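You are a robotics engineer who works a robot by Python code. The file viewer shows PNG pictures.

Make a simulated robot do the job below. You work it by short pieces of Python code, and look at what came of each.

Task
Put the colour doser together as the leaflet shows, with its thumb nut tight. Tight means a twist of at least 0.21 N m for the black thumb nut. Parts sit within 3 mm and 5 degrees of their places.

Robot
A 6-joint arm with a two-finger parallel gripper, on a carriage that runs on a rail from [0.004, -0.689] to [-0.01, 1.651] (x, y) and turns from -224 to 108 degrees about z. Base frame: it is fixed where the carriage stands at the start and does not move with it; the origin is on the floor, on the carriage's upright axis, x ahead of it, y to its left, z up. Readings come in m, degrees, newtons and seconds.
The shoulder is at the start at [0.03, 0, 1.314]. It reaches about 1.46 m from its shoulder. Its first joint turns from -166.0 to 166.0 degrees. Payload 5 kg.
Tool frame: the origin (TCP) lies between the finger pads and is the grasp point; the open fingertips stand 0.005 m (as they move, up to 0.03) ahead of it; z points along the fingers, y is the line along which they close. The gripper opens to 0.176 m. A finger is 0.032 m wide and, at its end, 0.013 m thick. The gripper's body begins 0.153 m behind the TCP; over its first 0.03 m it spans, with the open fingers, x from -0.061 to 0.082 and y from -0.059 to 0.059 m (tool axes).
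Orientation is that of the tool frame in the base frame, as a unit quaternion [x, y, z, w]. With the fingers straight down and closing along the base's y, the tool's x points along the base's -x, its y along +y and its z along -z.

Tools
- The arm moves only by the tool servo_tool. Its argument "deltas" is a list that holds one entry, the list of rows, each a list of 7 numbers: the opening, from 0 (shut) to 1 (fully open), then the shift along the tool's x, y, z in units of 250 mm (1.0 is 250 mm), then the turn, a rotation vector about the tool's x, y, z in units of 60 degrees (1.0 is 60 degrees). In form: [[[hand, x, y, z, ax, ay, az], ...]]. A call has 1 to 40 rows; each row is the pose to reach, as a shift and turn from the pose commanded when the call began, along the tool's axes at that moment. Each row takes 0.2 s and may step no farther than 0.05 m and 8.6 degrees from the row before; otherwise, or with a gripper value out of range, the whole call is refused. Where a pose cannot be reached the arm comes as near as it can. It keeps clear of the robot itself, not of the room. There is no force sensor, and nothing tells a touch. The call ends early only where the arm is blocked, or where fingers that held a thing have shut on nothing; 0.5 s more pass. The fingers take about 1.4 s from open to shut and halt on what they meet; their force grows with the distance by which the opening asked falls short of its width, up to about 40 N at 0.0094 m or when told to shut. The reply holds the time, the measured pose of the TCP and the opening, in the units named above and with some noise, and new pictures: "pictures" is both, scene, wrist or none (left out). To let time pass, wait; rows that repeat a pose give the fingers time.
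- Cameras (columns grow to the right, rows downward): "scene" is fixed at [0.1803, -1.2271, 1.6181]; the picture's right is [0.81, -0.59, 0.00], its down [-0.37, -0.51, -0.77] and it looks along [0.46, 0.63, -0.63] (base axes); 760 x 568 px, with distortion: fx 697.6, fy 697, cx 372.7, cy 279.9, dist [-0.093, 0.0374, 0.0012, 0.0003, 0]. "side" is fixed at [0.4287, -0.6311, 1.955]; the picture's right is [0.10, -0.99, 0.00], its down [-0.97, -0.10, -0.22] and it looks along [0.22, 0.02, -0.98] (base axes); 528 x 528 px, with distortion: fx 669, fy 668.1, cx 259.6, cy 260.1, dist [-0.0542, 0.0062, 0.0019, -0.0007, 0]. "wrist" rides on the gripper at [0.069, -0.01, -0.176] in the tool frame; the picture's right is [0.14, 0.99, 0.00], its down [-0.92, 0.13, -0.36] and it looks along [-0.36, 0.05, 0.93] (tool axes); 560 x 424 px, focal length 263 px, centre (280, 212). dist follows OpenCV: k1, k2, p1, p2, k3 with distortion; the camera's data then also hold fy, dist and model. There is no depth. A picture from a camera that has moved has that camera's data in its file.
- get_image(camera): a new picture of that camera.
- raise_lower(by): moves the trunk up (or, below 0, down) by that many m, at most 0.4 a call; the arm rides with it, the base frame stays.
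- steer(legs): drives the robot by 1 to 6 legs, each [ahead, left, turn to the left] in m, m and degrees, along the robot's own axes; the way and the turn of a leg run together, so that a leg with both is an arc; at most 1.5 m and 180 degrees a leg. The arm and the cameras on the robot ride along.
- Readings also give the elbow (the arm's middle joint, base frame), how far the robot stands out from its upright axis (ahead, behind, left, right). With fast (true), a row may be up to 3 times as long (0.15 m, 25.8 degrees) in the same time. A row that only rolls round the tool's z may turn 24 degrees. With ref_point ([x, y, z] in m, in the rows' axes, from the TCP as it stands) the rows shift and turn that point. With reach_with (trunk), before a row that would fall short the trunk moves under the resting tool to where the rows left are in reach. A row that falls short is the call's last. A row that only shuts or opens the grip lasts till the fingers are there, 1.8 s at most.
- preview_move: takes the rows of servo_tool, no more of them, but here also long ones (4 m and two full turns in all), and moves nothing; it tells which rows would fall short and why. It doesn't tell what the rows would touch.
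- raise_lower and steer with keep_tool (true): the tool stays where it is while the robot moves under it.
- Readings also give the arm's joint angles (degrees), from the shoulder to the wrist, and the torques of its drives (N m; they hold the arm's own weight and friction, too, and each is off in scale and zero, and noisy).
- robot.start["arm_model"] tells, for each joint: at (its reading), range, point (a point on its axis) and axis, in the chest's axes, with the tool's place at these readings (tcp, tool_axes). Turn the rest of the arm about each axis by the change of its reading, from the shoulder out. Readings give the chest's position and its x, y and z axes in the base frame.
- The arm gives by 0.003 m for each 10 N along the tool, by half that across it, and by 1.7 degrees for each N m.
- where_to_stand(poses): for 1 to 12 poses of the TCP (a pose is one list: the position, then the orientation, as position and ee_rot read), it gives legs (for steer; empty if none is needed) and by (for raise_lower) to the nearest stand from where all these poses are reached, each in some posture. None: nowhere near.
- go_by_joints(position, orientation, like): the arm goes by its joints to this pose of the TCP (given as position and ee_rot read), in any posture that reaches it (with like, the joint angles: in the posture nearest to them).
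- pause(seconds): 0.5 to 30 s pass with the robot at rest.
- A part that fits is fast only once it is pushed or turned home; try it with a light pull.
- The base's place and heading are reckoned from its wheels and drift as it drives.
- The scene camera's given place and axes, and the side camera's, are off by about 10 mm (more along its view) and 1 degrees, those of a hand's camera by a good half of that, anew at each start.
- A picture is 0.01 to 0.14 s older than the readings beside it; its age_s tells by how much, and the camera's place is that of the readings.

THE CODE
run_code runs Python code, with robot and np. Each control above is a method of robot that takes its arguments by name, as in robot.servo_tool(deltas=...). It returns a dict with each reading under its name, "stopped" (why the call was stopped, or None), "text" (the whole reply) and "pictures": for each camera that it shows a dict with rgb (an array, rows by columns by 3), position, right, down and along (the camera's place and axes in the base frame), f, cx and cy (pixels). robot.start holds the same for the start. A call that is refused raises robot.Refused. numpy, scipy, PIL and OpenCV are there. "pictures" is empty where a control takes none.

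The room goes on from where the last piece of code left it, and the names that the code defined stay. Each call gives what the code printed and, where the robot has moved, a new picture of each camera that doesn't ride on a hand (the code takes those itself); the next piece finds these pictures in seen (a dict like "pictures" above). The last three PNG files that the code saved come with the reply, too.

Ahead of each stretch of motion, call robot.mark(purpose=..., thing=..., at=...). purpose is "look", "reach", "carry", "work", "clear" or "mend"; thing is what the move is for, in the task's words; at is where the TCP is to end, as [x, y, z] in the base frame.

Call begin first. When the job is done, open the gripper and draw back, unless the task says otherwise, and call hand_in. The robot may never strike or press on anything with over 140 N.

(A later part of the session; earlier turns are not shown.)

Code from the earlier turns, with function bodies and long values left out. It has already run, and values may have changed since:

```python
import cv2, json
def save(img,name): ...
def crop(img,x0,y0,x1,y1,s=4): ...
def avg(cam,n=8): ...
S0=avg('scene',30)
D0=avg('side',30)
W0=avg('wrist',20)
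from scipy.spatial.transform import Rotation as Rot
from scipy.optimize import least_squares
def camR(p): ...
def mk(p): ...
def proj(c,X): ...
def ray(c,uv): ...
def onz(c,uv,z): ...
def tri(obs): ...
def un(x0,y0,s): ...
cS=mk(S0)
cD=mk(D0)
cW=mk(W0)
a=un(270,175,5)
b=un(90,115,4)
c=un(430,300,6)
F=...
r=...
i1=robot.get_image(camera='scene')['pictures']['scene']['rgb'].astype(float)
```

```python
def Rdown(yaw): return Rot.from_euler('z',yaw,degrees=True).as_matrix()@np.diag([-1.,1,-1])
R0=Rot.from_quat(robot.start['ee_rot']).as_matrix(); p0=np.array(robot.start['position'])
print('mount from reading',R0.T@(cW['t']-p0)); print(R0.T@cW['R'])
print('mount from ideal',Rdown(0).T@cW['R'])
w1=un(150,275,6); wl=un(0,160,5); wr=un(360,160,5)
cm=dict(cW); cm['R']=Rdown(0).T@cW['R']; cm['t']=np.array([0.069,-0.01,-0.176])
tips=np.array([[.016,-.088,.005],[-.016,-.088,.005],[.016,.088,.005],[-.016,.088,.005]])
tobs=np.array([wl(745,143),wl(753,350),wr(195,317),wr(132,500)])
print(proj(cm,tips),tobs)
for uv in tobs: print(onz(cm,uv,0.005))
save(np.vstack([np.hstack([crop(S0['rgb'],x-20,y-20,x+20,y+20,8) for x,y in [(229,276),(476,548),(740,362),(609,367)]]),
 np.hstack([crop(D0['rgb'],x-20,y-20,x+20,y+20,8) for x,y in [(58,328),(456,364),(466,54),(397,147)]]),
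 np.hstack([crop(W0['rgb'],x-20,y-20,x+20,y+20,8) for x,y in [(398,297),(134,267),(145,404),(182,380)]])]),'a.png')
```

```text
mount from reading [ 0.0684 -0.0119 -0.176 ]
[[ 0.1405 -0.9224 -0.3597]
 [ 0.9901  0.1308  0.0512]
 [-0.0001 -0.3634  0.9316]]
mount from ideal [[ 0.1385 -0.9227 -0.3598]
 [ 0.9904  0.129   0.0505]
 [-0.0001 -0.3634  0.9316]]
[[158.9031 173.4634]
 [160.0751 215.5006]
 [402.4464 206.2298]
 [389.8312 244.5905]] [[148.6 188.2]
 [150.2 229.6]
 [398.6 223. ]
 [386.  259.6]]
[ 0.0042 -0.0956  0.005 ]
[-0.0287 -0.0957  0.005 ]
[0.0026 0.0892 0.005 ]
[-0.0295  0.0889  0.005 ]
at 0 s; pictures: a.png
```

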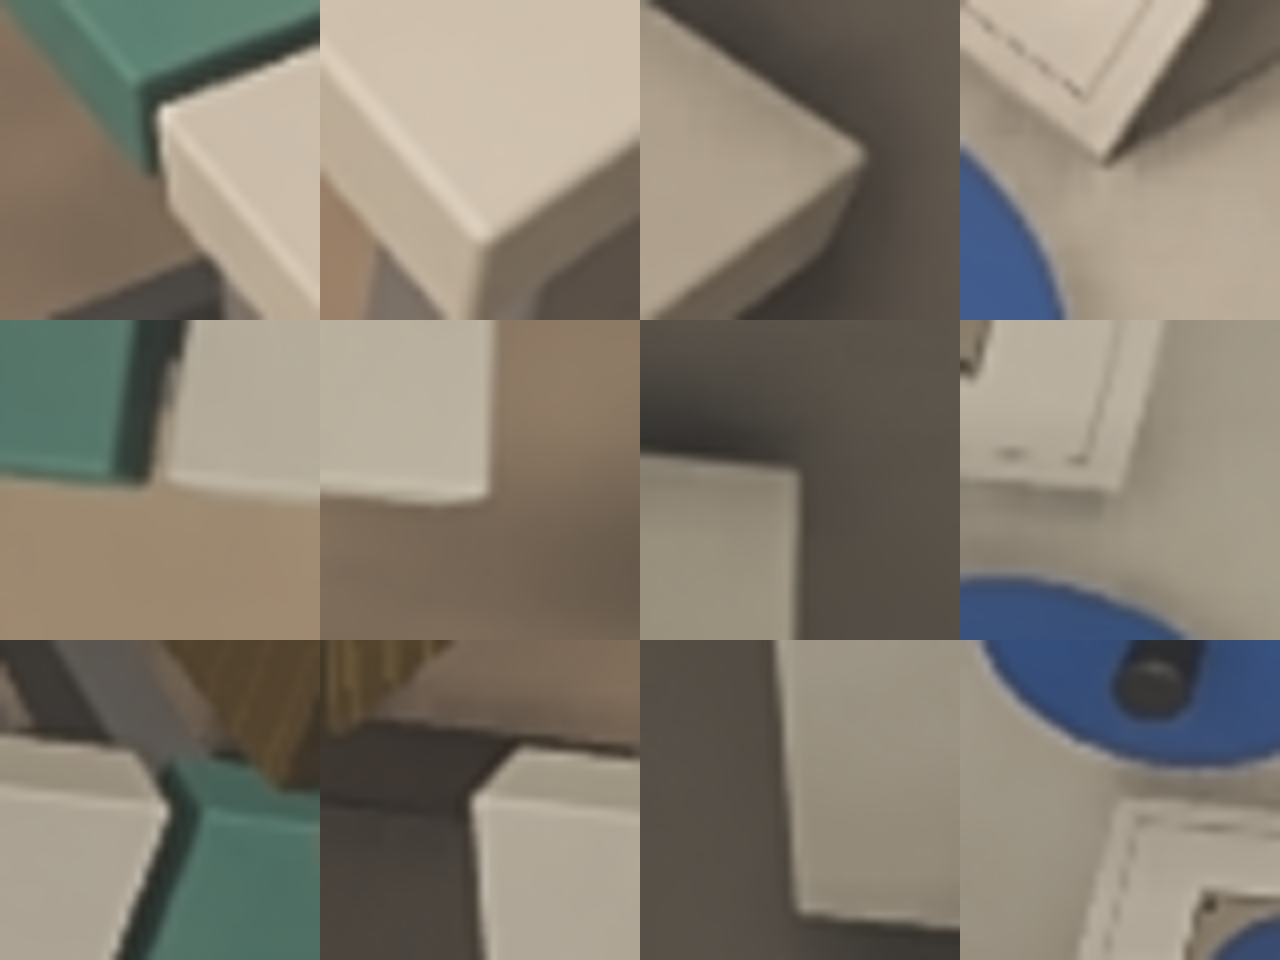

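```python
def tile(cx,cy,col,row,u,v): return un(cx-20,cy-20,8)(u-320*col,v-320*row)
MR0=Rdown(0).T@cW['R']; Mt0=np.array([0.069,-0.01,-0.176])
OBS={'S':{k:v[0] for k,v in F.items()},'D':{k:v[1] for k,v in F.items()},
'W0':{'A':w1(920,168),'B':w1(580,128),'o1':w1(234,213),'o2':w1(181,218),'nut':w1(284,337),'knob':w1(213,547),'stir':w1(556,519),'disc':w1(1204,346),'shaft':w1(717,542),'pin1':w1(770,353),'pin2':w1(711,347),'glasstop':w1(1097,770),'glassbot':w1(1057,543)}}
OBS['D']['D']=b(497,466); OBS['D']['shaft']=un(225,245,16)(434,258)
OBS['S'].update(T1=tile(229,276,0,0,162,110),T2=tile(476,548,1,0,484,246),T3=tile(740,362,2,0,866,152),L1=tile(609,367,3,0,1103,163))
OBS['D'].update(T1=tile(58,328,0,1,168,484),T2=tile(456,364,1,1,488,500),T3=tile(466,54,2,1,799,470),L1=tile(397,147,3,1,1118,492))
OBS['W0'].update(T1=tile(398,297,0,2,169,805),T2=tile(134,267,1,2,472,796),T3=tile(145,404,2,2,797,912),L1=tile(182,380,3,2,1121,801))
views={'W0':W0}
def pert(c,x):
    c=dict(c); c['t']=c['t']+c['R']@x[:3]; c['R']=c['R']@Rot.from_rotvec(x[3:]).as_matrix(); return c
def BA0(usefing=True):
    names=sorted({k for o in OBS.values() for k in o})
    base={'S':cS,'D':cD}; base.update({k:mk(v) for k,v in views.items()})
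    X0=[]
    for n in names:
        ob=[(base[v],o[n]) for v,o in OBS.items() if n in o]
        X0.append(tri(ob)[0] if len(ob)>1 else onz(*ob[0],0.845))
    def cams(x): return {v:pert(base[v],x[0:6] if v=='S' else x[6:12] if v=='D' else x[12:18]) for v in OBS}
    def res(x):
        C=cams(x);P=dict(zip(names,x[18:].reshape(-1,3)));r=[]
        for v,o in OBS.items():
            ks=list(o); e=proj(C[v],[P[k] for k in ks])-np.array([o[k] for k in ks])
            r+=list((e/np.array([[1.2 if k.startswith('glass') else .4] for k in ks])).ravel())
        s=np.array([.01,.01,.02,.017,.017,.017]); r+=list(x[:6]/s)+list(x[6:12]/s)+list(x[12:18]/(s*.6))
        for g in (['A','B','C','D'],['T1','T2','T3'],['o1','o2'],['pin1','pin2']):
            r+=[(P[k][2]-P[g[0]][2])/.0003 for k in g[1:]]
        r+=list(((P['A']+P['B']+P['C']+P['D'])[:2]/4-P['shaft'][:2])/.0003)
        if usefing: r+=list((proj(pert(cm,x[12:18]),tips)-tobs).ravel()/1.)
        return np.array(r)
    s=least_squares(res,np.r_[np.zeros(18),np.ravel(X0)])
    print('cost',s.cost,len(s.fun),len(s.x));print(s.x[:18].reshape(3,6))
    cov=np.linalg.inv(s.jac.T@s.jac); print('sd',np.sqrt(np.diag(cov))[:21])
    return cams(s.x),dict(zip(names,s.x[18:].reshape(-1,3))),s.x[:18]
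for uf in (False,True):
    C,P,xc=BA0(uf)
    for k,v in P.items(): print(k,v)
    print(proj(pert(cm,xc[12:18]),tips)-tobs)
save(crop(D0['rgb'],100,242,160,302,16),'a.png')
save(crop(S0['rgb'],280,255,340,305,16),'b.png')
```

```text
cost 11.44265755912449 135 75
[[-0.0016 -0.0037 -0.0078 -0.0053 -0.0066 -0.0238]
 [ 0.0076 -0.001   0.0039 -0.0101  0.0168  0.0071]
 [ 0.0021 -0.0006  0.0043 -0.0019 -0.0033 -0.0006]]
sd [0.0069 0.0068 0.0113 0.0037 0.006  0.0048 0.0059 0.0074 0.0114 0.0043 0.0043 0.0072 0.0051 0.0052 0.0085 0.0029 0.004  0.0068 0.0085 0.0068 0.0135]
A [ 0.563  -0.5522  0.8751]
B [ 0.5627 -0.6923  0.875 ]
C [ 0.7026 -0.6926  0.8751]
D [ 0.7027 -0.5528  0.8751]
L1 [ 0.8819 -0.8497  0.8722]
T1 [ 0.5197 -0.3189  0.8675]
T2 [ 0.5193 -0.9672  0.8674]
T3 [ 1.0813 -0.9673  0.8674]
disc [ 0.621  -0.423   0.8941]
glassbot [ 0.7727 -0.452   0.8699]
glasstop [ 0.7726 -0.4515  0.9709]
knob [ 0.7899 -0.8298  0.9012]
nut [ 0.6826 -0.8071  0.8841]
o1 [ 0.6199 -0.8295  0.8822]
o2 [ 0.6246 -0.8509  0.8823]
pin1 [ 0.5809 -0.6114  0.9614]
pin2 [ 0.5809 -0.6331  0.9614]
shaft [ 0.6327 -0.6224  0.9983]
stir [ 0.7621 -0.6822  0.892 ]
[[  5.3477 -15.3327]
 [  5.3179 -13.799 ]
 [  4.7575 -16.5283]
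 [  4.3881 -13.9382]]
cost 14.733813623818055 143 75
[[-0.0028  0.0025 -0.0146 -0.0058 -0.0104 -0.0265]
 [ 0.0038  0.0026 -0.0014 -0.0107  0.0155  0.0028]
 [ 0.0052 -0.0112  0.0047 -0.0015 -0.0016 -0.0048]]
sd [0.006  0.0039 0.0083 0.0036 0.0038 0.0029 0.0038 0.0068 0.0081 0.0042 0.0039 0.004  0.0009 0.0007 0.0008 0.0029 0.0034 0.0035 0.0072 0.0027 0.0086]
A [ 0.559  -0.5467  0.8624]
B [ 0.5594 -0.6889  0.8624]
C [ 0.7014 -0.6886  0.8624]
D [ 0.7009 -0.5467  0.8624]
L1 [ 0.8842 -0.8474  0.8595]
T1 [ 0.5139 -0.3098  0.8547]
T2 [ 0.5166 -0.9683  0.8547]
T3 [ 1.0871 -0.9658  0.8547]
disc [ 0.6174 -0.4151  0.8817]
glassbot [ 0.7715 -0.4439  0.8571]
glasstop [ 0.7714 -0.4434  0.9597]
knob [ 0.7907 -0.8275  0.8889]
nut [ 0.6816 -0.8049  0.8716]
o1 [ 0.618  -0.828   0.8697]
o2 [ 0.6229 -0.8497  0.8698]
pin1 [ 0.5775 -0.6067  0.9502]
pin2 [ 0.5776 -0.6287  0.9502]
shaft [ 0.6302 -0.6176  0.9876]
stir [ 0.7618 -0.6778  0.8796]
[[ 0.0536 -0.2971]
 [ 0.1374  0.4267]
 [ 0.082  -1.0328]
 [-0.2155  0.6905]]
at 0 s; pictures: a.png, b.png
```

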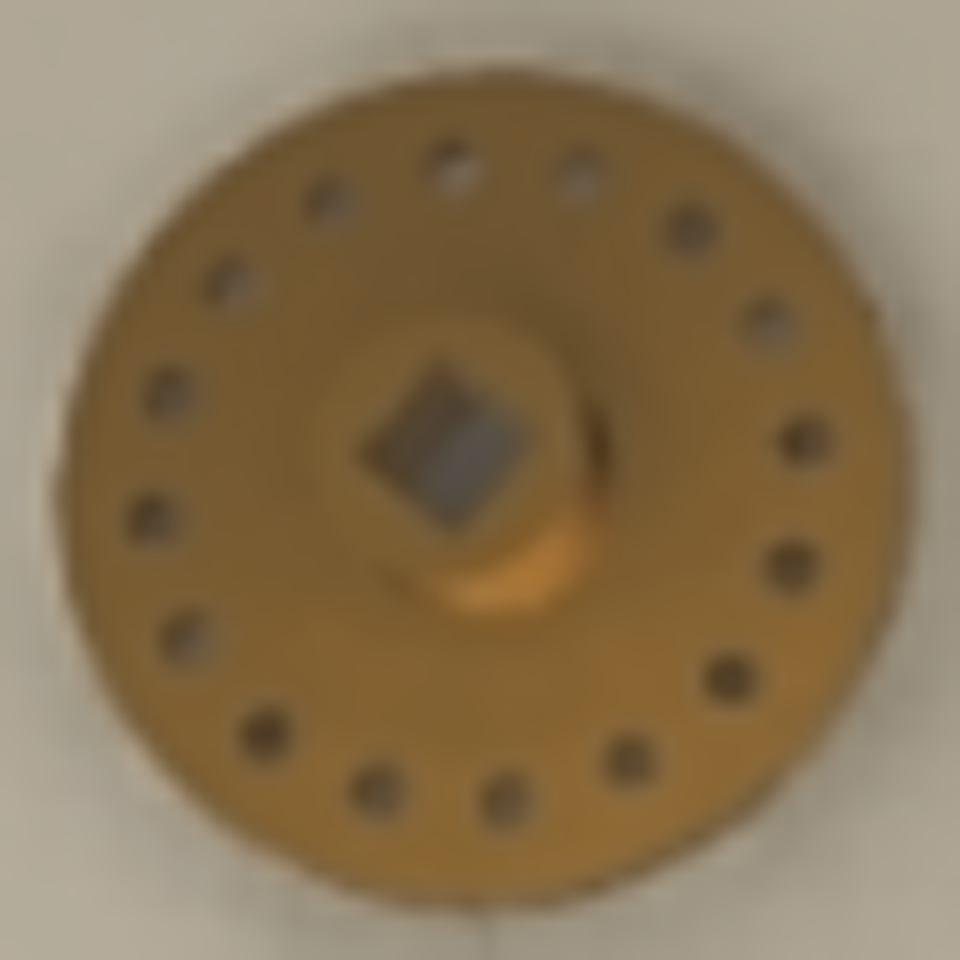

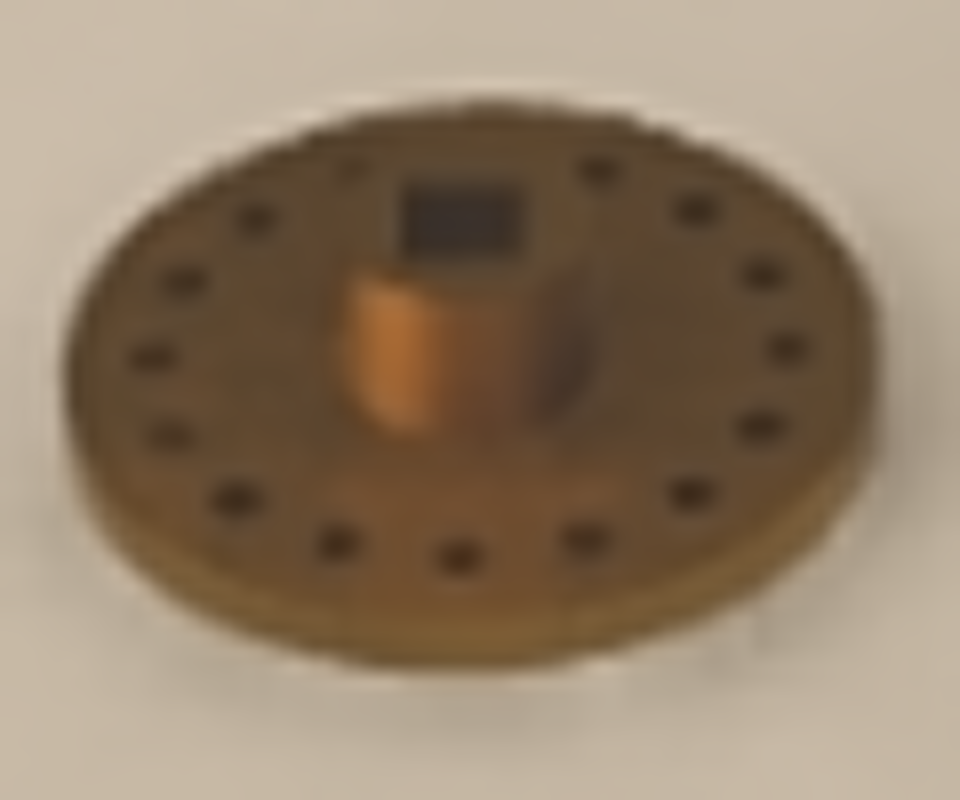

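```python
def gray(im): return im.astype(np.float64)@np.array([.3,.55,.15])
from scipy.ndimage import map_coordinates, gaussian_filter
def blob(img,uv,r,sign=-1,it=6):
    # centroid of a dark (sign -1) spot of radius about r px
    g=gray(img) if img.ndim==3 else img
    uv=np.array(uv,float)
    s=np.arange(-(r+2.5),r+2.51,.25);xx,yy=np.meshgrid(s,s);rr=np.hypot(xx,yy)
    for i in range(it):
        v=map_coordinates(g,[yy+uv[1],xx+uv[0]],order=1)
        m=(rr>r+1.2)&(rr<r+2.3)
        co=np.linalg.lstsq(np.c_[np.ones(m.sum()),xx[m],yy[m]],v[m],rcond=None)[0]
        d=sign*(v-(co[0]+co[1]*xx+co[2]*yy)); d=np.clip(d-0.25*d[rr<r].max(),0,None)*(rr<r+1.2)
        if d.sum()<=0: break
        uv=uv+np.array([(d*xx).sum(),(d*yy).sum()])/d.sum()
    return uv
ud=un(100,242,16)
hs=[(453,165),(582,172),(690,228),(768,322),(805,440),(792,566),(730,680),(630,762),(505,799),(378,790),(265,733),(186,637),(152,520),(168,393),(230,284),(330,201)]
H=np.array([onz(C['D'],ud(*h),0.863) for h in hs]); ce=H.mean(0)
ang=np.degrees(np.arctan2(*(H-ce)[:,1::-1].T)); print(ce,np.linalg.norm(H-ce,axis=1).mean(),ang, np.mean((ang+22.5*np.arange(16)+180)%360-180))
for q in [(443,355),(541,436),(456,538),(355,455)]: print(onz(C['D'],ud(*q),0.8817))
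# ---- motion helpers
CMD=dict(p=np.array([0.1980,-0.6597,1.2265]),yaw=0.,g=0.176)
LOG=[]
def rows_for(seq):
    Rc=Rdown(CMD['yaw']);rows=[]
    for p,yaw,g in seq:
        d=Rc.T@(np.array(p)-CMD['p'])
        rows.append([float(np.clip(g/0.176,0,1)),*map(float,d/.25),0.,0.,float(-(yaw-CMD['yaw'])/60)])
    return rows
def yaw_of(R): return np.degrees(np.arctan2(-R[0,1],R[1,1]))
def run(seq,show=True,**kw):
    r=robot.servo_tool(deltas=[rows_for(seq)],**kw)
    CMD.update(p=np.array(seq[-1][0],float),yaw=float(seq[-1][1]),g=float(seq[-1][2]))
    R=Rot.from_quat(r['ee_rot']).as_matrix()
    LOG.append((dict(CMD),r))
    if show or r['stopped']:
        print('t',r['time'],'stopped',r['stopped'],'cmd',CMD['p'],round(CMD['yaw'],2),'err mm',np.round((np.array(r['position'])-CMD['p'])*1e3,1),'yaw',round(yaw_of(R),2),'z',R[:2,2],'grip',r['grip_width'])
        print('   q',r['joint angles'],'tau',r['joint torques'])
    return r
def path(pts,yaw=None,g=None,v=0.04,w=8.0,rad=0.03,ease=2,yr=(0,1),gr=(0,1),n=None):
    # flowing path through pts with rounded corners; yaw and grip change over the fractions yr, gr of the way
    Pp=[CMD['p']]+[np.array(p,float) for p in pts]
    y0,g0=CMD['yaw'],CMD['g']; yaw=y0 if yaw is None else yaw; g=g0 if g is None else g
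    Q=[Pp[0]]
    for i in range(1,len(Pp)-1):
        a_,b_,c_=Pp[i-1],Pp[i],Pp[i+1]
        l1,l2=np.linalg.norm(b_-a_),np.linalg.norm(c_-b_)
        s=b_+(a_-b_)/l1*min(rad,l1/2); e=b_+(c_-b_)/l2*min(rad,l2/2)
        Q+=[(1-t)**2*s+2*t*(1-t)*b_+t*t*e for t in np.linspace(0,1,12)]
    Q=np.array(Q+[Pp[-1]]); L=np.r_[0,np.cumsum(np.linalg.norm(np.diff(Q,axis=0),axis=1))+1e-9*np.arange(1,len(Q))]
    for N in range(n or 1,200):
        wt=np.array([min(1,(i+1)/(ease+1),(N-i)/(ease+1)) for i in range(N)]); f=np.cumsum(wt)/wt.sum()
        ys=y0+(yaw-y0)*np.clip((f-yr[0])/(yr[1]-yr[0]),0,1)
        if L[-1]*wt.max()/wt.sum()<=v and np.abs(np.diff(np.r_[y0,ys])).max()<=w: break
    gs=g0+(g-g0)*np.clip((f-gr[0])/(gr[1]-gr[0]),0,1)
    return [(np.array([np.interp(ff*L[-1],L,Q[:,k]) for k in range(3)]),y,gg) for ff,y,gg in zip(f,ys,gs)]
sq=path([[0.53,-0.52,1.12]],yaw=-25,g=0.11); print(len(sq))
print(robot.preview_move(deltas=[rows_for(sq)])['text'])
```

```text
[ 0.6178 -0.415   0.863 ] 0.03401756387211184 [  12.5454  -10.4415  -32.3672  -54.6561  -77.1541  -99.7981 -122.5253 -144.8775 -167.5252  170.0302  147.3938  124.9244  102.921    80.033    57.8823
   35.1118] 12.593560204499454
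[ 0.6271 -0.4133  0.8817]
[ 0.6197 -0.4245  0.8817]
[ 0.6083 -0.4173  0.8817]
[ 0.6158 -0.4058  0.8817]
12
every row is in reach
at 0 s; pictures: scene, side
```

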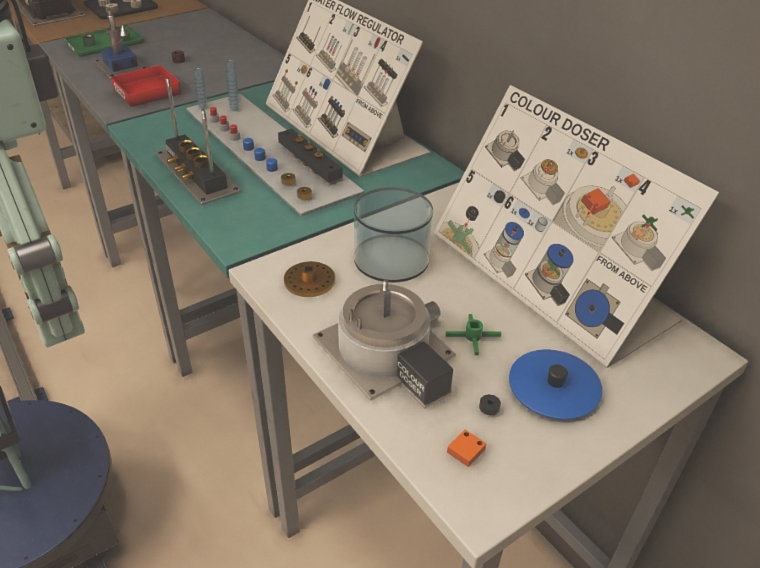

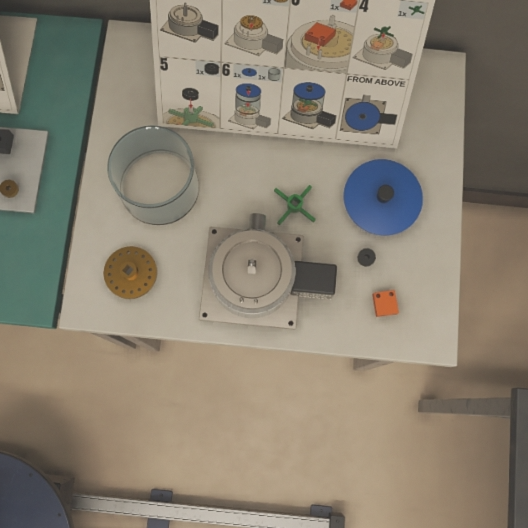

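```python
robot.mark(purpose='reach',thing='brass dosing disc',at=[0.617,-0.415,0.897])
r=run(path([[0.54,-0.48,1.08]],yaw=-24,g=0.11))
VC={'W0':(dict(p=np.array([0.1980,-0.6597,1.2265]),yaw=0.,g=0.176),robot.start)}
def look(name,n=6):
    views[name]=avg('wrist',n); VC[name]=LOG[-1]
    v=views[name]; Rt=camR(v)@MR0.T; pt=v['position']-Rt@Mt0
    print(name,'tcp from camera data - cmd (mm)',np.round((pt-CMD['p'])*1e3,2),'yaw',round(yaw_of(Rt),2),Rt[:2,2])
    return v['rgb']
im=look('W1'); save(crop(im,0,0,560,424,3),'a.png')
S1=avg('scene',6); D1=avg('side',6)
```

```text
t 3.1 stopped None cmd [ 0.54 -0.48  1.08] -24.0 err mm [0.5 0.4 1.7] yaw -23.9 z [-0.0078  0.0017] grip 0.1117
   q [43.1, 37.6, 0.0, 112.9, -0.5, 29.8, -18.8] tau [-0.28, -62.67, -0.1, -12.17, 0.03, 0.15, -0.3]
W1 tcp from camera data - cmd (mm) [ 0.55 -0.26  1.02] yaw -23.84 [-0.0068  0.0016]
at 3 s; pictures: scene, side, a.png
```

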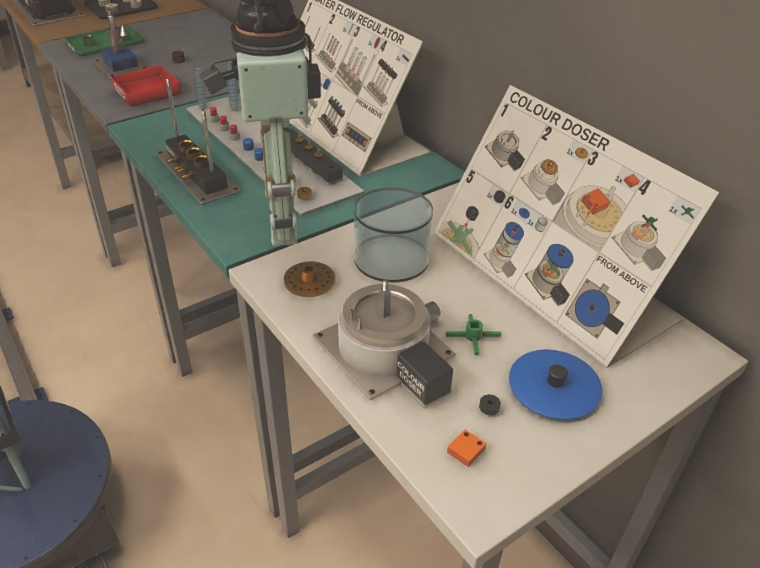

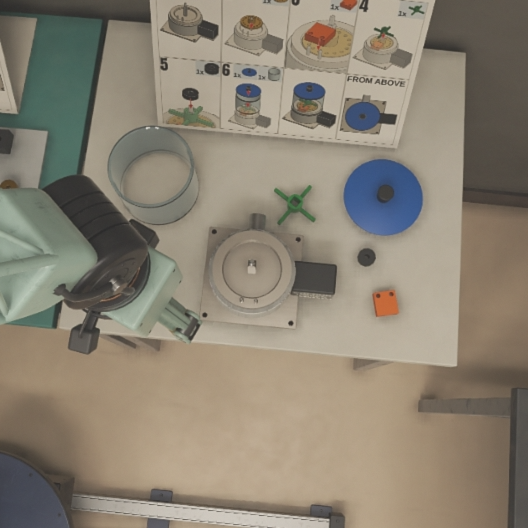

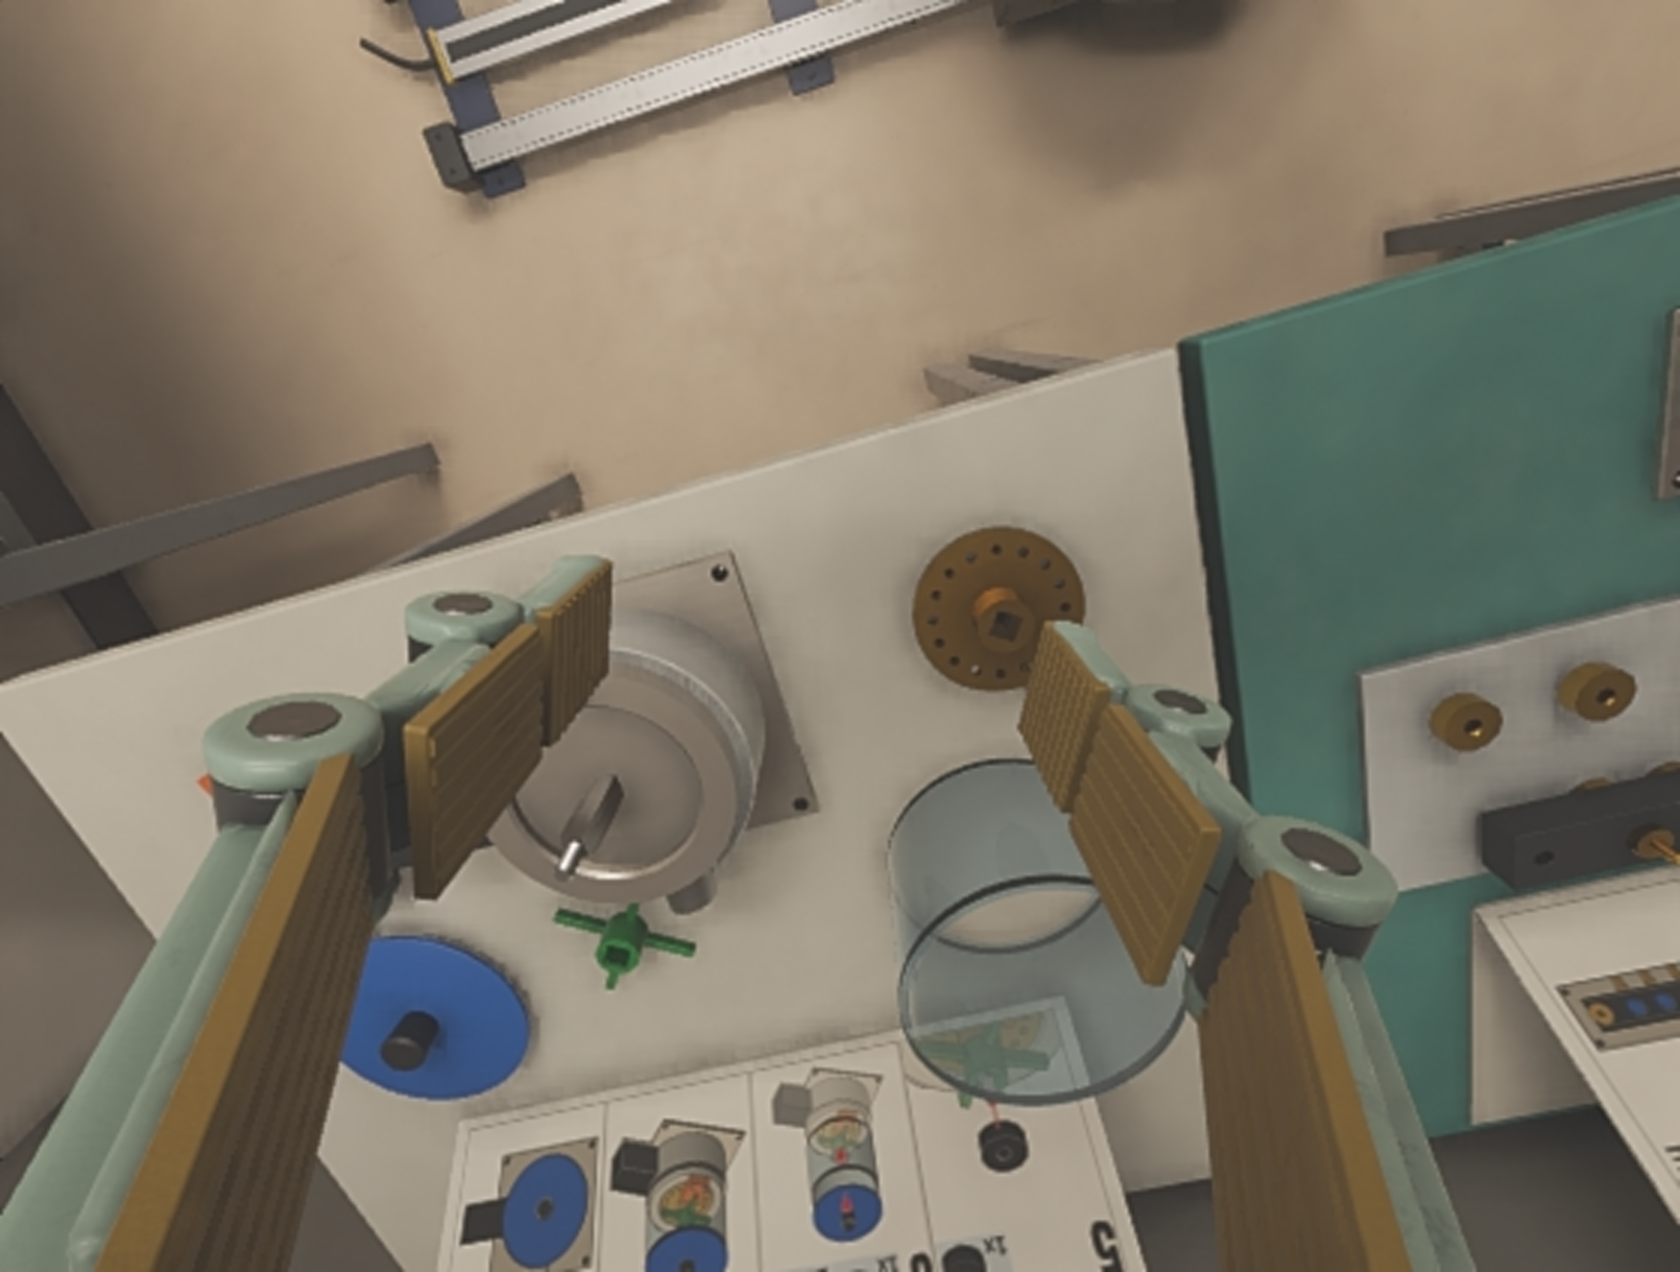

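```python
w3=un(0,0,3)
OBS['W1']={k:w3(*v) for k,v in dict(A=(719,572),D=(800,804),disc=(1005,624),shaft=(565,872),stir=(618,956),knob=(402,1051),T1=(1177,348),L1=(459,1120),n1=(1473,726),n2=(1605,696)).items()}
OBS['S'].update(n1=a(171,78),n2=a(91,3)); OBS['W0'].update(n1=wr(296,1069),n2=wr(408,1081))
for uf in (False,True):
    C,P,xc=BA0(uf)
    print({k:P[k] for k in ('A','disc','shaft','T1')})
    print(proj(pert(cm,xc[12:18]),tips)-tobs)
IM={'S':S0['rgb'],'D':D0['rgb'],'W0':W0['rgb'],'W1':views['W1']['rgb']}
cmm=pert(cm,xc[12:18])
def ony(c,uv,y):
    v=ray(c,uv); return c['t']+v*(y-c['t'][1])/v[1]
for q,y in [((612,562),-1),((609,672),-1),((1046,622),1),((1019,724),1)]: print(ony(cmm,w3(*q),y*0.1117/2))
save(crop(IM['W1'],165,175,225,255,14),'a.png'); save(crop(IM['W1'],325,195,385,275,14),'b.png')
save(crop(S1['rgb'],255,170,315,260,12),'c.png')
```

```text
cost 18.711343298835907 163 81
[[-0.0018 -0.0024 -0.0113 -0.0036 -0.005  -0.0224]
 [ 0.0082 -0.0033 -0.0025 -0.0084  0.0132  0.0096]
 [ 0.0036 -0.0024  0.004  -0.0038 -0.0002  0.0003]]
sd [0.0037 0.0059 0.0064 0.0028 0.0041 0.0034 0.0046 0.005  0.0086 0.0036 0.0034 0.0049 0.0041 0.0045 0.0077 0.0016 0.0024 0.0046 0.0041 0.0036 0.0077]
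{'A': array([ 0.5667, -0.5478,  0.8699]), 'disc': array([ 0.6258, -0.4171,  0.8892]), 'shaft': array([ 0.6373, -0.6188,  0.994 ]), 'T1': array([ 0.5241, -0.3101,  0.8613])}
[[  2.299  -13.0935]
 [  2.4698 -11.729 ]
 [  1.425  -14.6213]
 [  1.2508 -12.2949]]
cost 21.903337196948844 171 81
[[-0.0039  0.0028 -0.0139 -0.0032 -0.0094 -0.0264]
 [ 0.0058  0.0033 -0.0037 -0.0083  0.0118  0.0038]
 [ 0.0043 -0.0119  0.0048 -0.0053  0.0022 -0.0052]]
sd [0.0022 0.0029 0.0021 0.0026 0.002  0.0018 0.0036 0.0039 0.0018 0.0035 0.0032 0.002  0.0005 0.0004 0.0008 0.0012 0.0016 0.0016 0.0006 0.0006 0.0013]
{'A': array([ 0.5602, -0.5448,  0.8638]), 'disc': array([ 0.6188, -0.413 ,  0.8832]), 'shaft': array([ 0.6315, -0.6157,  0.9885]), 'T1': array([ 0.5159, -0.3061,  0.8552])}
[[ 0.0454 -0.329 ]
 [ 0.1195  0.4276]
 [ 0.147  -0.974 ]
 [-0.2577  0.6068]]
[ 0.0158 -0.0558  0.0238]
[-0.0154 -0.0558  0.0253]
[0.0157 0.0558 0.0241]
[-0.0146  0.0558  0.0247]
at 3 s; pictures: a.png, b.png, c.png
```

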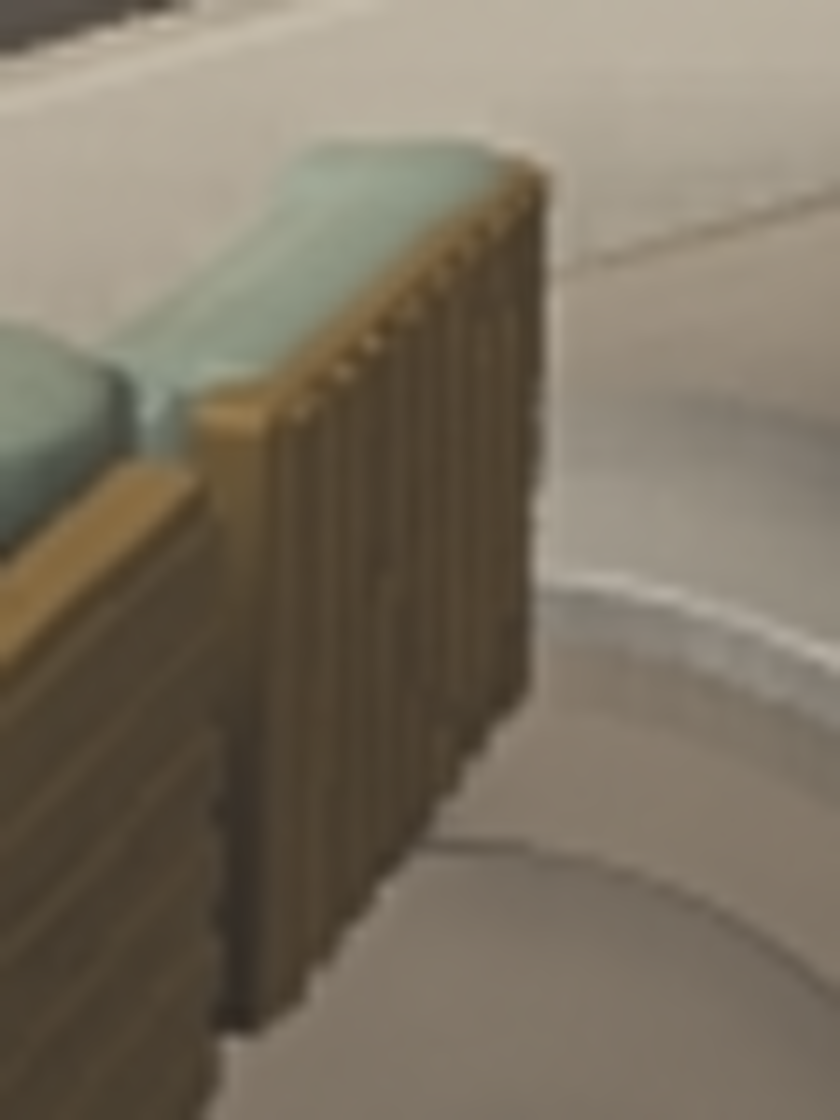

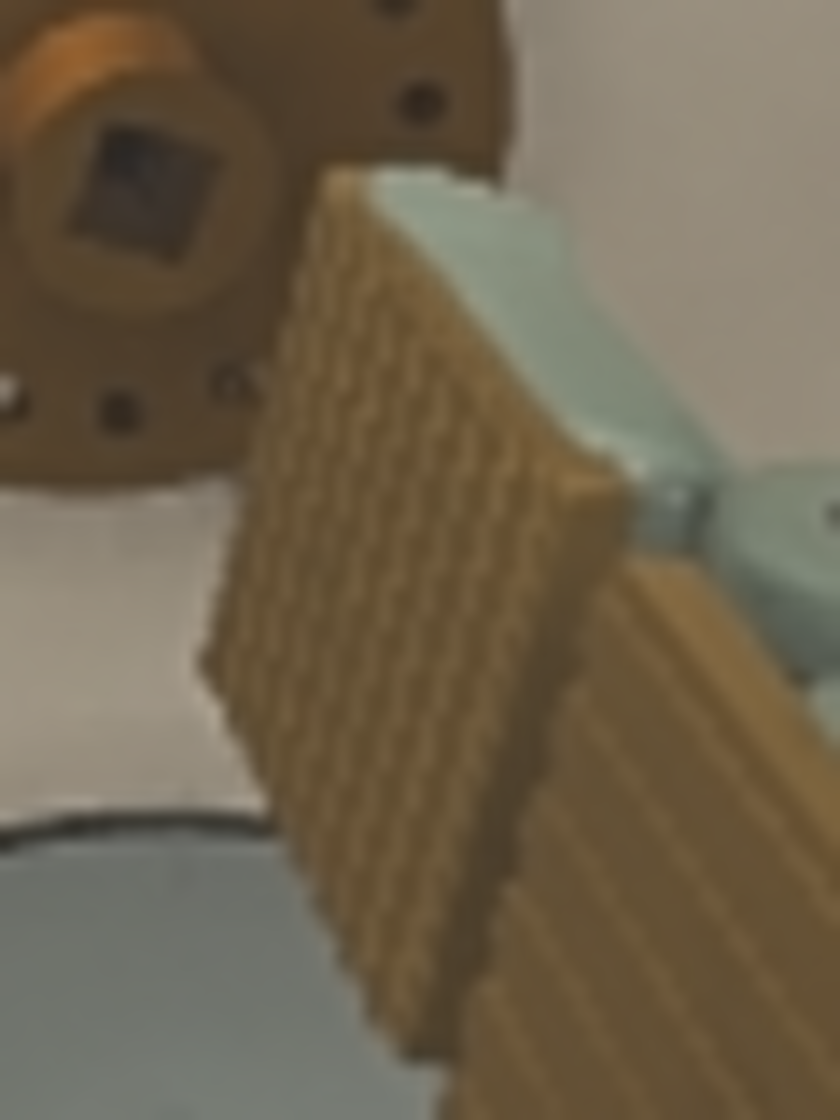

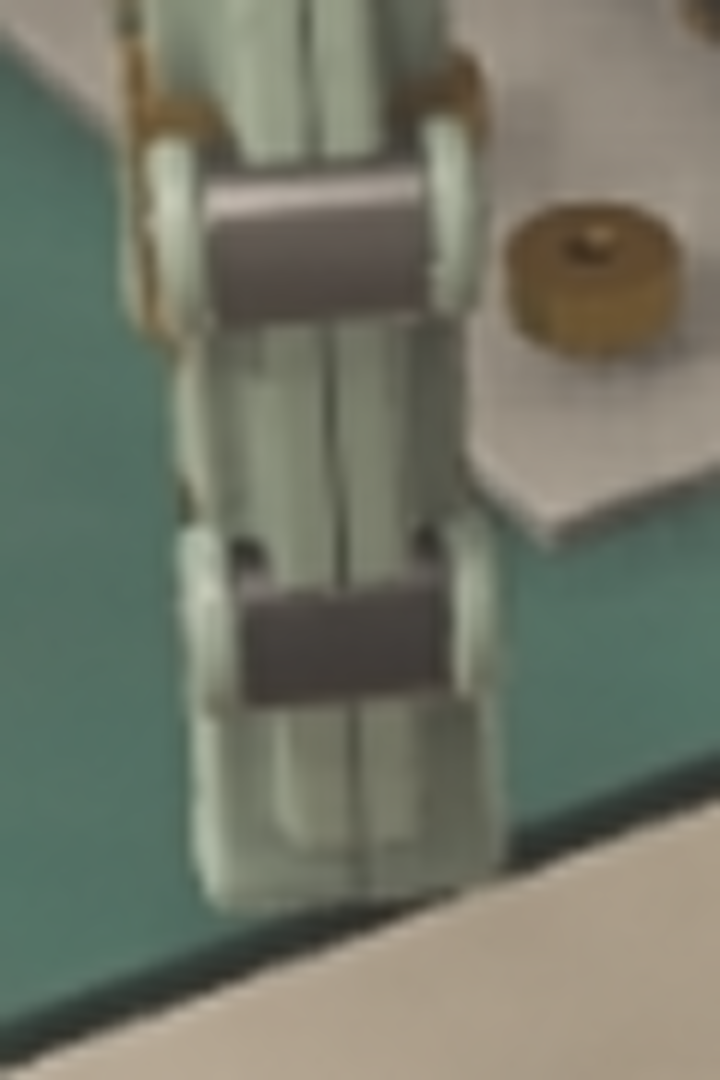

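```python
def toolpose(name):
    v=views[name]; Rt=camR(v)@MR0.T; return Rt,v['position']-Rt@Mt0
Rt,pt=toolpose('W1'); u=un(255,170,12)
print(proj(C['S'],pt+np.array([[.016,-.0688,.024],[-.016,-.0688,.024]])@Rt.T),u(205,918),u(510,885))
Rt,pt=toolpose('W0'); u=un(0,0,4)
print(proj(C['S'],pt+np.array([[.016,-.101,.005],[-.016,-.101,.005]])@Rt.T),u(190,1388),u(340,1335))
r=run(path([[0.6185,-0.413,0.995],[0.6185,-0.413,0.945]],yaw=-32.4,g=0.062,rad=0.04,yr=(0,.8),gr=(0,.8)))
im=look('W2'); save(crop(im,0,0,560,424,3),'a.png'); IM['W2']=im
S2=avg('scene',6); D2=avg('side',6)
```

```text
[[272.8134 245.8266]
 [296.2556 243.5562]] [271.625  246.0417] [297.0417 243.2917]
[[ 48.2942 349.6317]
 [ 86.4486 334.6701]] [ 47.125 346.625] [ 84.625 333.375]
t 4.9 stopped None cmd [ 0.6185 -0.413   0.945 ] -32.4 err mm [0.3 0.  0.3] yaw -32.16 z [-0.0019  0.0006] grip 0.0612
   q [35.0, 48.9, 0.0, 111.5, 0.0, 19.7, -2.7] tau [-0.18, -71.02, -0.2, -9.74, 0.14, 0.31, -0.44]
W2 tcp from camera data - cmd (mm) [1.23 0.92 1.17] yaw -32.31 [-0.0025  0.0025]
at 5 s; pictures: scene, side, a.png
```

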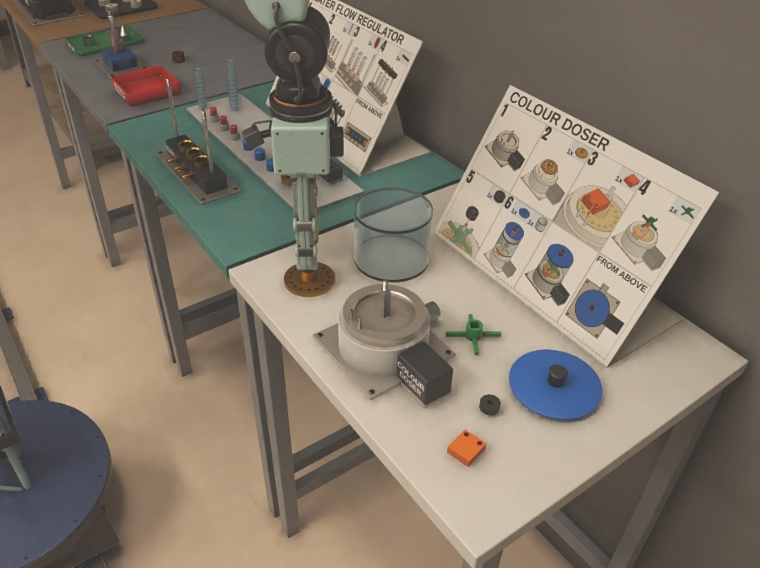

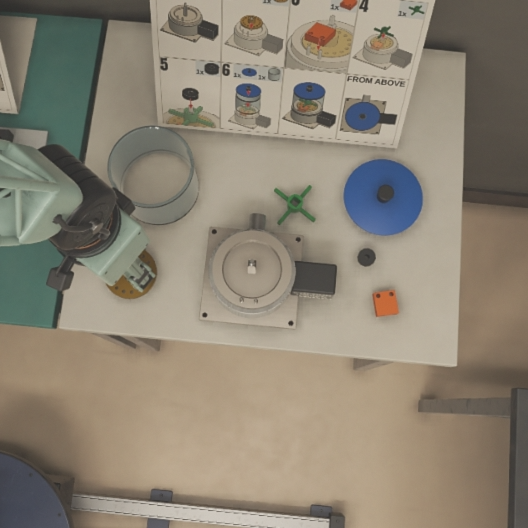

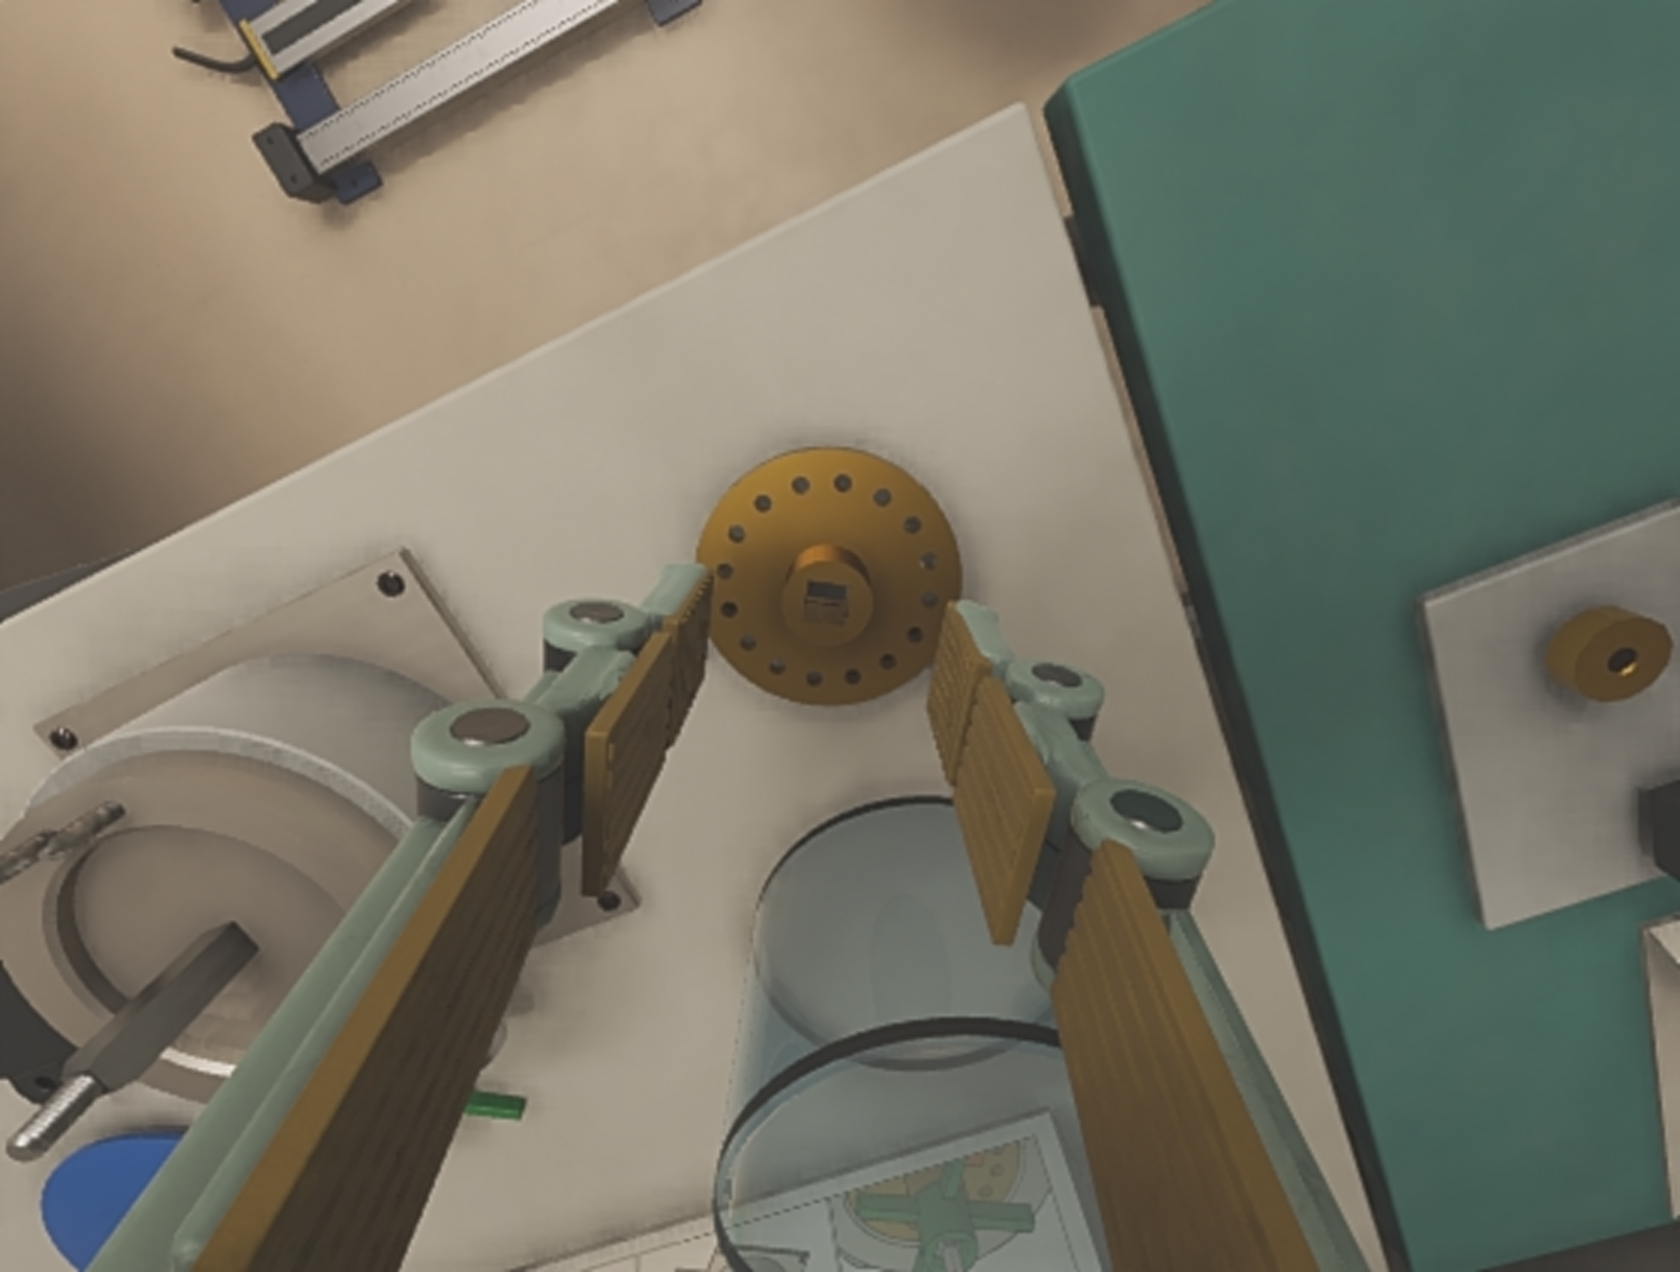

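```python
OBS['W2']={k:w3(*v) for k,v in dict(A=(390,583),B=(63,738),D=(609,899),disc=(826,603),shaft=(24,1146),T1=(1023,102),n1=(1621,660)).items()}
C,P,xc=BA0(True); print({k:P[k] for k in ('A','disc','shaft','T1')})
def fused(name):
    Rt,pt=toolpose(name); cmd,r=VC[name]
    Rr=Rot.from_quat(r['ee_rot']).as_matrix()
    Rm=Rot.from_matrix([Rt,Rr]).mean().as_matrix()
    return Rm,(pt+np.array(r['position']))/2
# disc holes as points
def discholes(c,z,yaw,R=0.034): 
    an=np.radians(yaw+22.5*np.arange(16)); return np.c_[c[0]+R*np.cos(an),c[1]+R*np.sin(an),np.full(16,z)]
def overlay(img,box,s,sets,name=None):
    x0,y0,x1,y1=box; o=np.ascontiguousarray(np.clip(crop(img,x0,y0,x1,y1,s),0,255).astype(np.uint8))
    cols=[(255,0,0),(0,255,0),(0,255,255),(255,0,255),(255,255,0),(0,0,255)]
    for i,pts in enumerate(sets):
        for q in np.atleast_2d(pts):
            if np.all(np.abs(q)<3000): cv2.circle(o,(int(round((q[0]-x0+.5)*s-.5)),int(round((q[1]-y0+.5)*s-.5))),1 if len(pts)>20 else 2,cols[i%6],-1)
    if name: save(o,name)
    return o
def circ(x,y,z,R,t=None):
    t=np.linspace(0,2*np.pi,120,endpoint=False) if t is None else t
    return np.c_[x+R*np.cos(t),y+R*np.sin(t),np.full(len(t),z)]
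sx,sy=P['shaft'][:2]
# first guesses of the ring from two views
print(tri([(C['S'],a(574,683)),(C['D'],b(648,616))]))
print(onz(C['D'],b(530,616),0.942),onz(C['D'],b(491,616),0.942),onz(C['D'],b(474,622),0.93))
sets=lambda v:[proj(C[v],X) for X in (circ(sx,sy,0.942,0.0455),circ(sx,sy,0.942,0.061),circ(sx,sy,0.934,0.0455),circ(sx,sy,0.930,0.068),discholes(P['disc'],0.8635,12.6))]
overlay(IM['W2'],(0,140,330,400),4,sets('W2'),'a.png');overlay(IM['S'],(275,250,445,380),7,sets('S'),'b.png');
```

```text
cost 31.19186982715466 185 81
[[-0.0048  0.0045 -0.014  -0.0017 -0.008  -0.025 ]
 [ 0.0067  0.0031 -0.0039 -0.0079  0.0111  0.0061]
 [ 0.0041 -0.0119  0.0049 -0.0057  0.0033 -0.0033]]
sd [0.0021 0.0026 0.002  0.0023 0.0018 0.0016 0.0033 0.0037 0.0018 0.0034 0.003  0.0017 0.0004 0.0004 0.0008 0.0008 0.0011 0.0013 0.0005 0.0005 0.0008]
{'A': array([ 0.5609, -0.5447,  0.8628]), 'disc': array([ 0.6202, -0.4126,  0.8825]), 'shaft': array([ 0.6319, -0.6158,  0.9885]), 'T1': array([ 0.5172, -0.3055,  0.8545])}
(array([ 0.6322, -0.6159,  0.9293]), [array([-0.2,  0. ]), array([ 0.1, -0.1])])
[ 0.625  -0.5706  0.942 ] [ 0.6236 -0.5555  0.942 ] [ 0.6229 -0.5482  0.93  ]
at 5 s; pictures: a.png, b.png
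```

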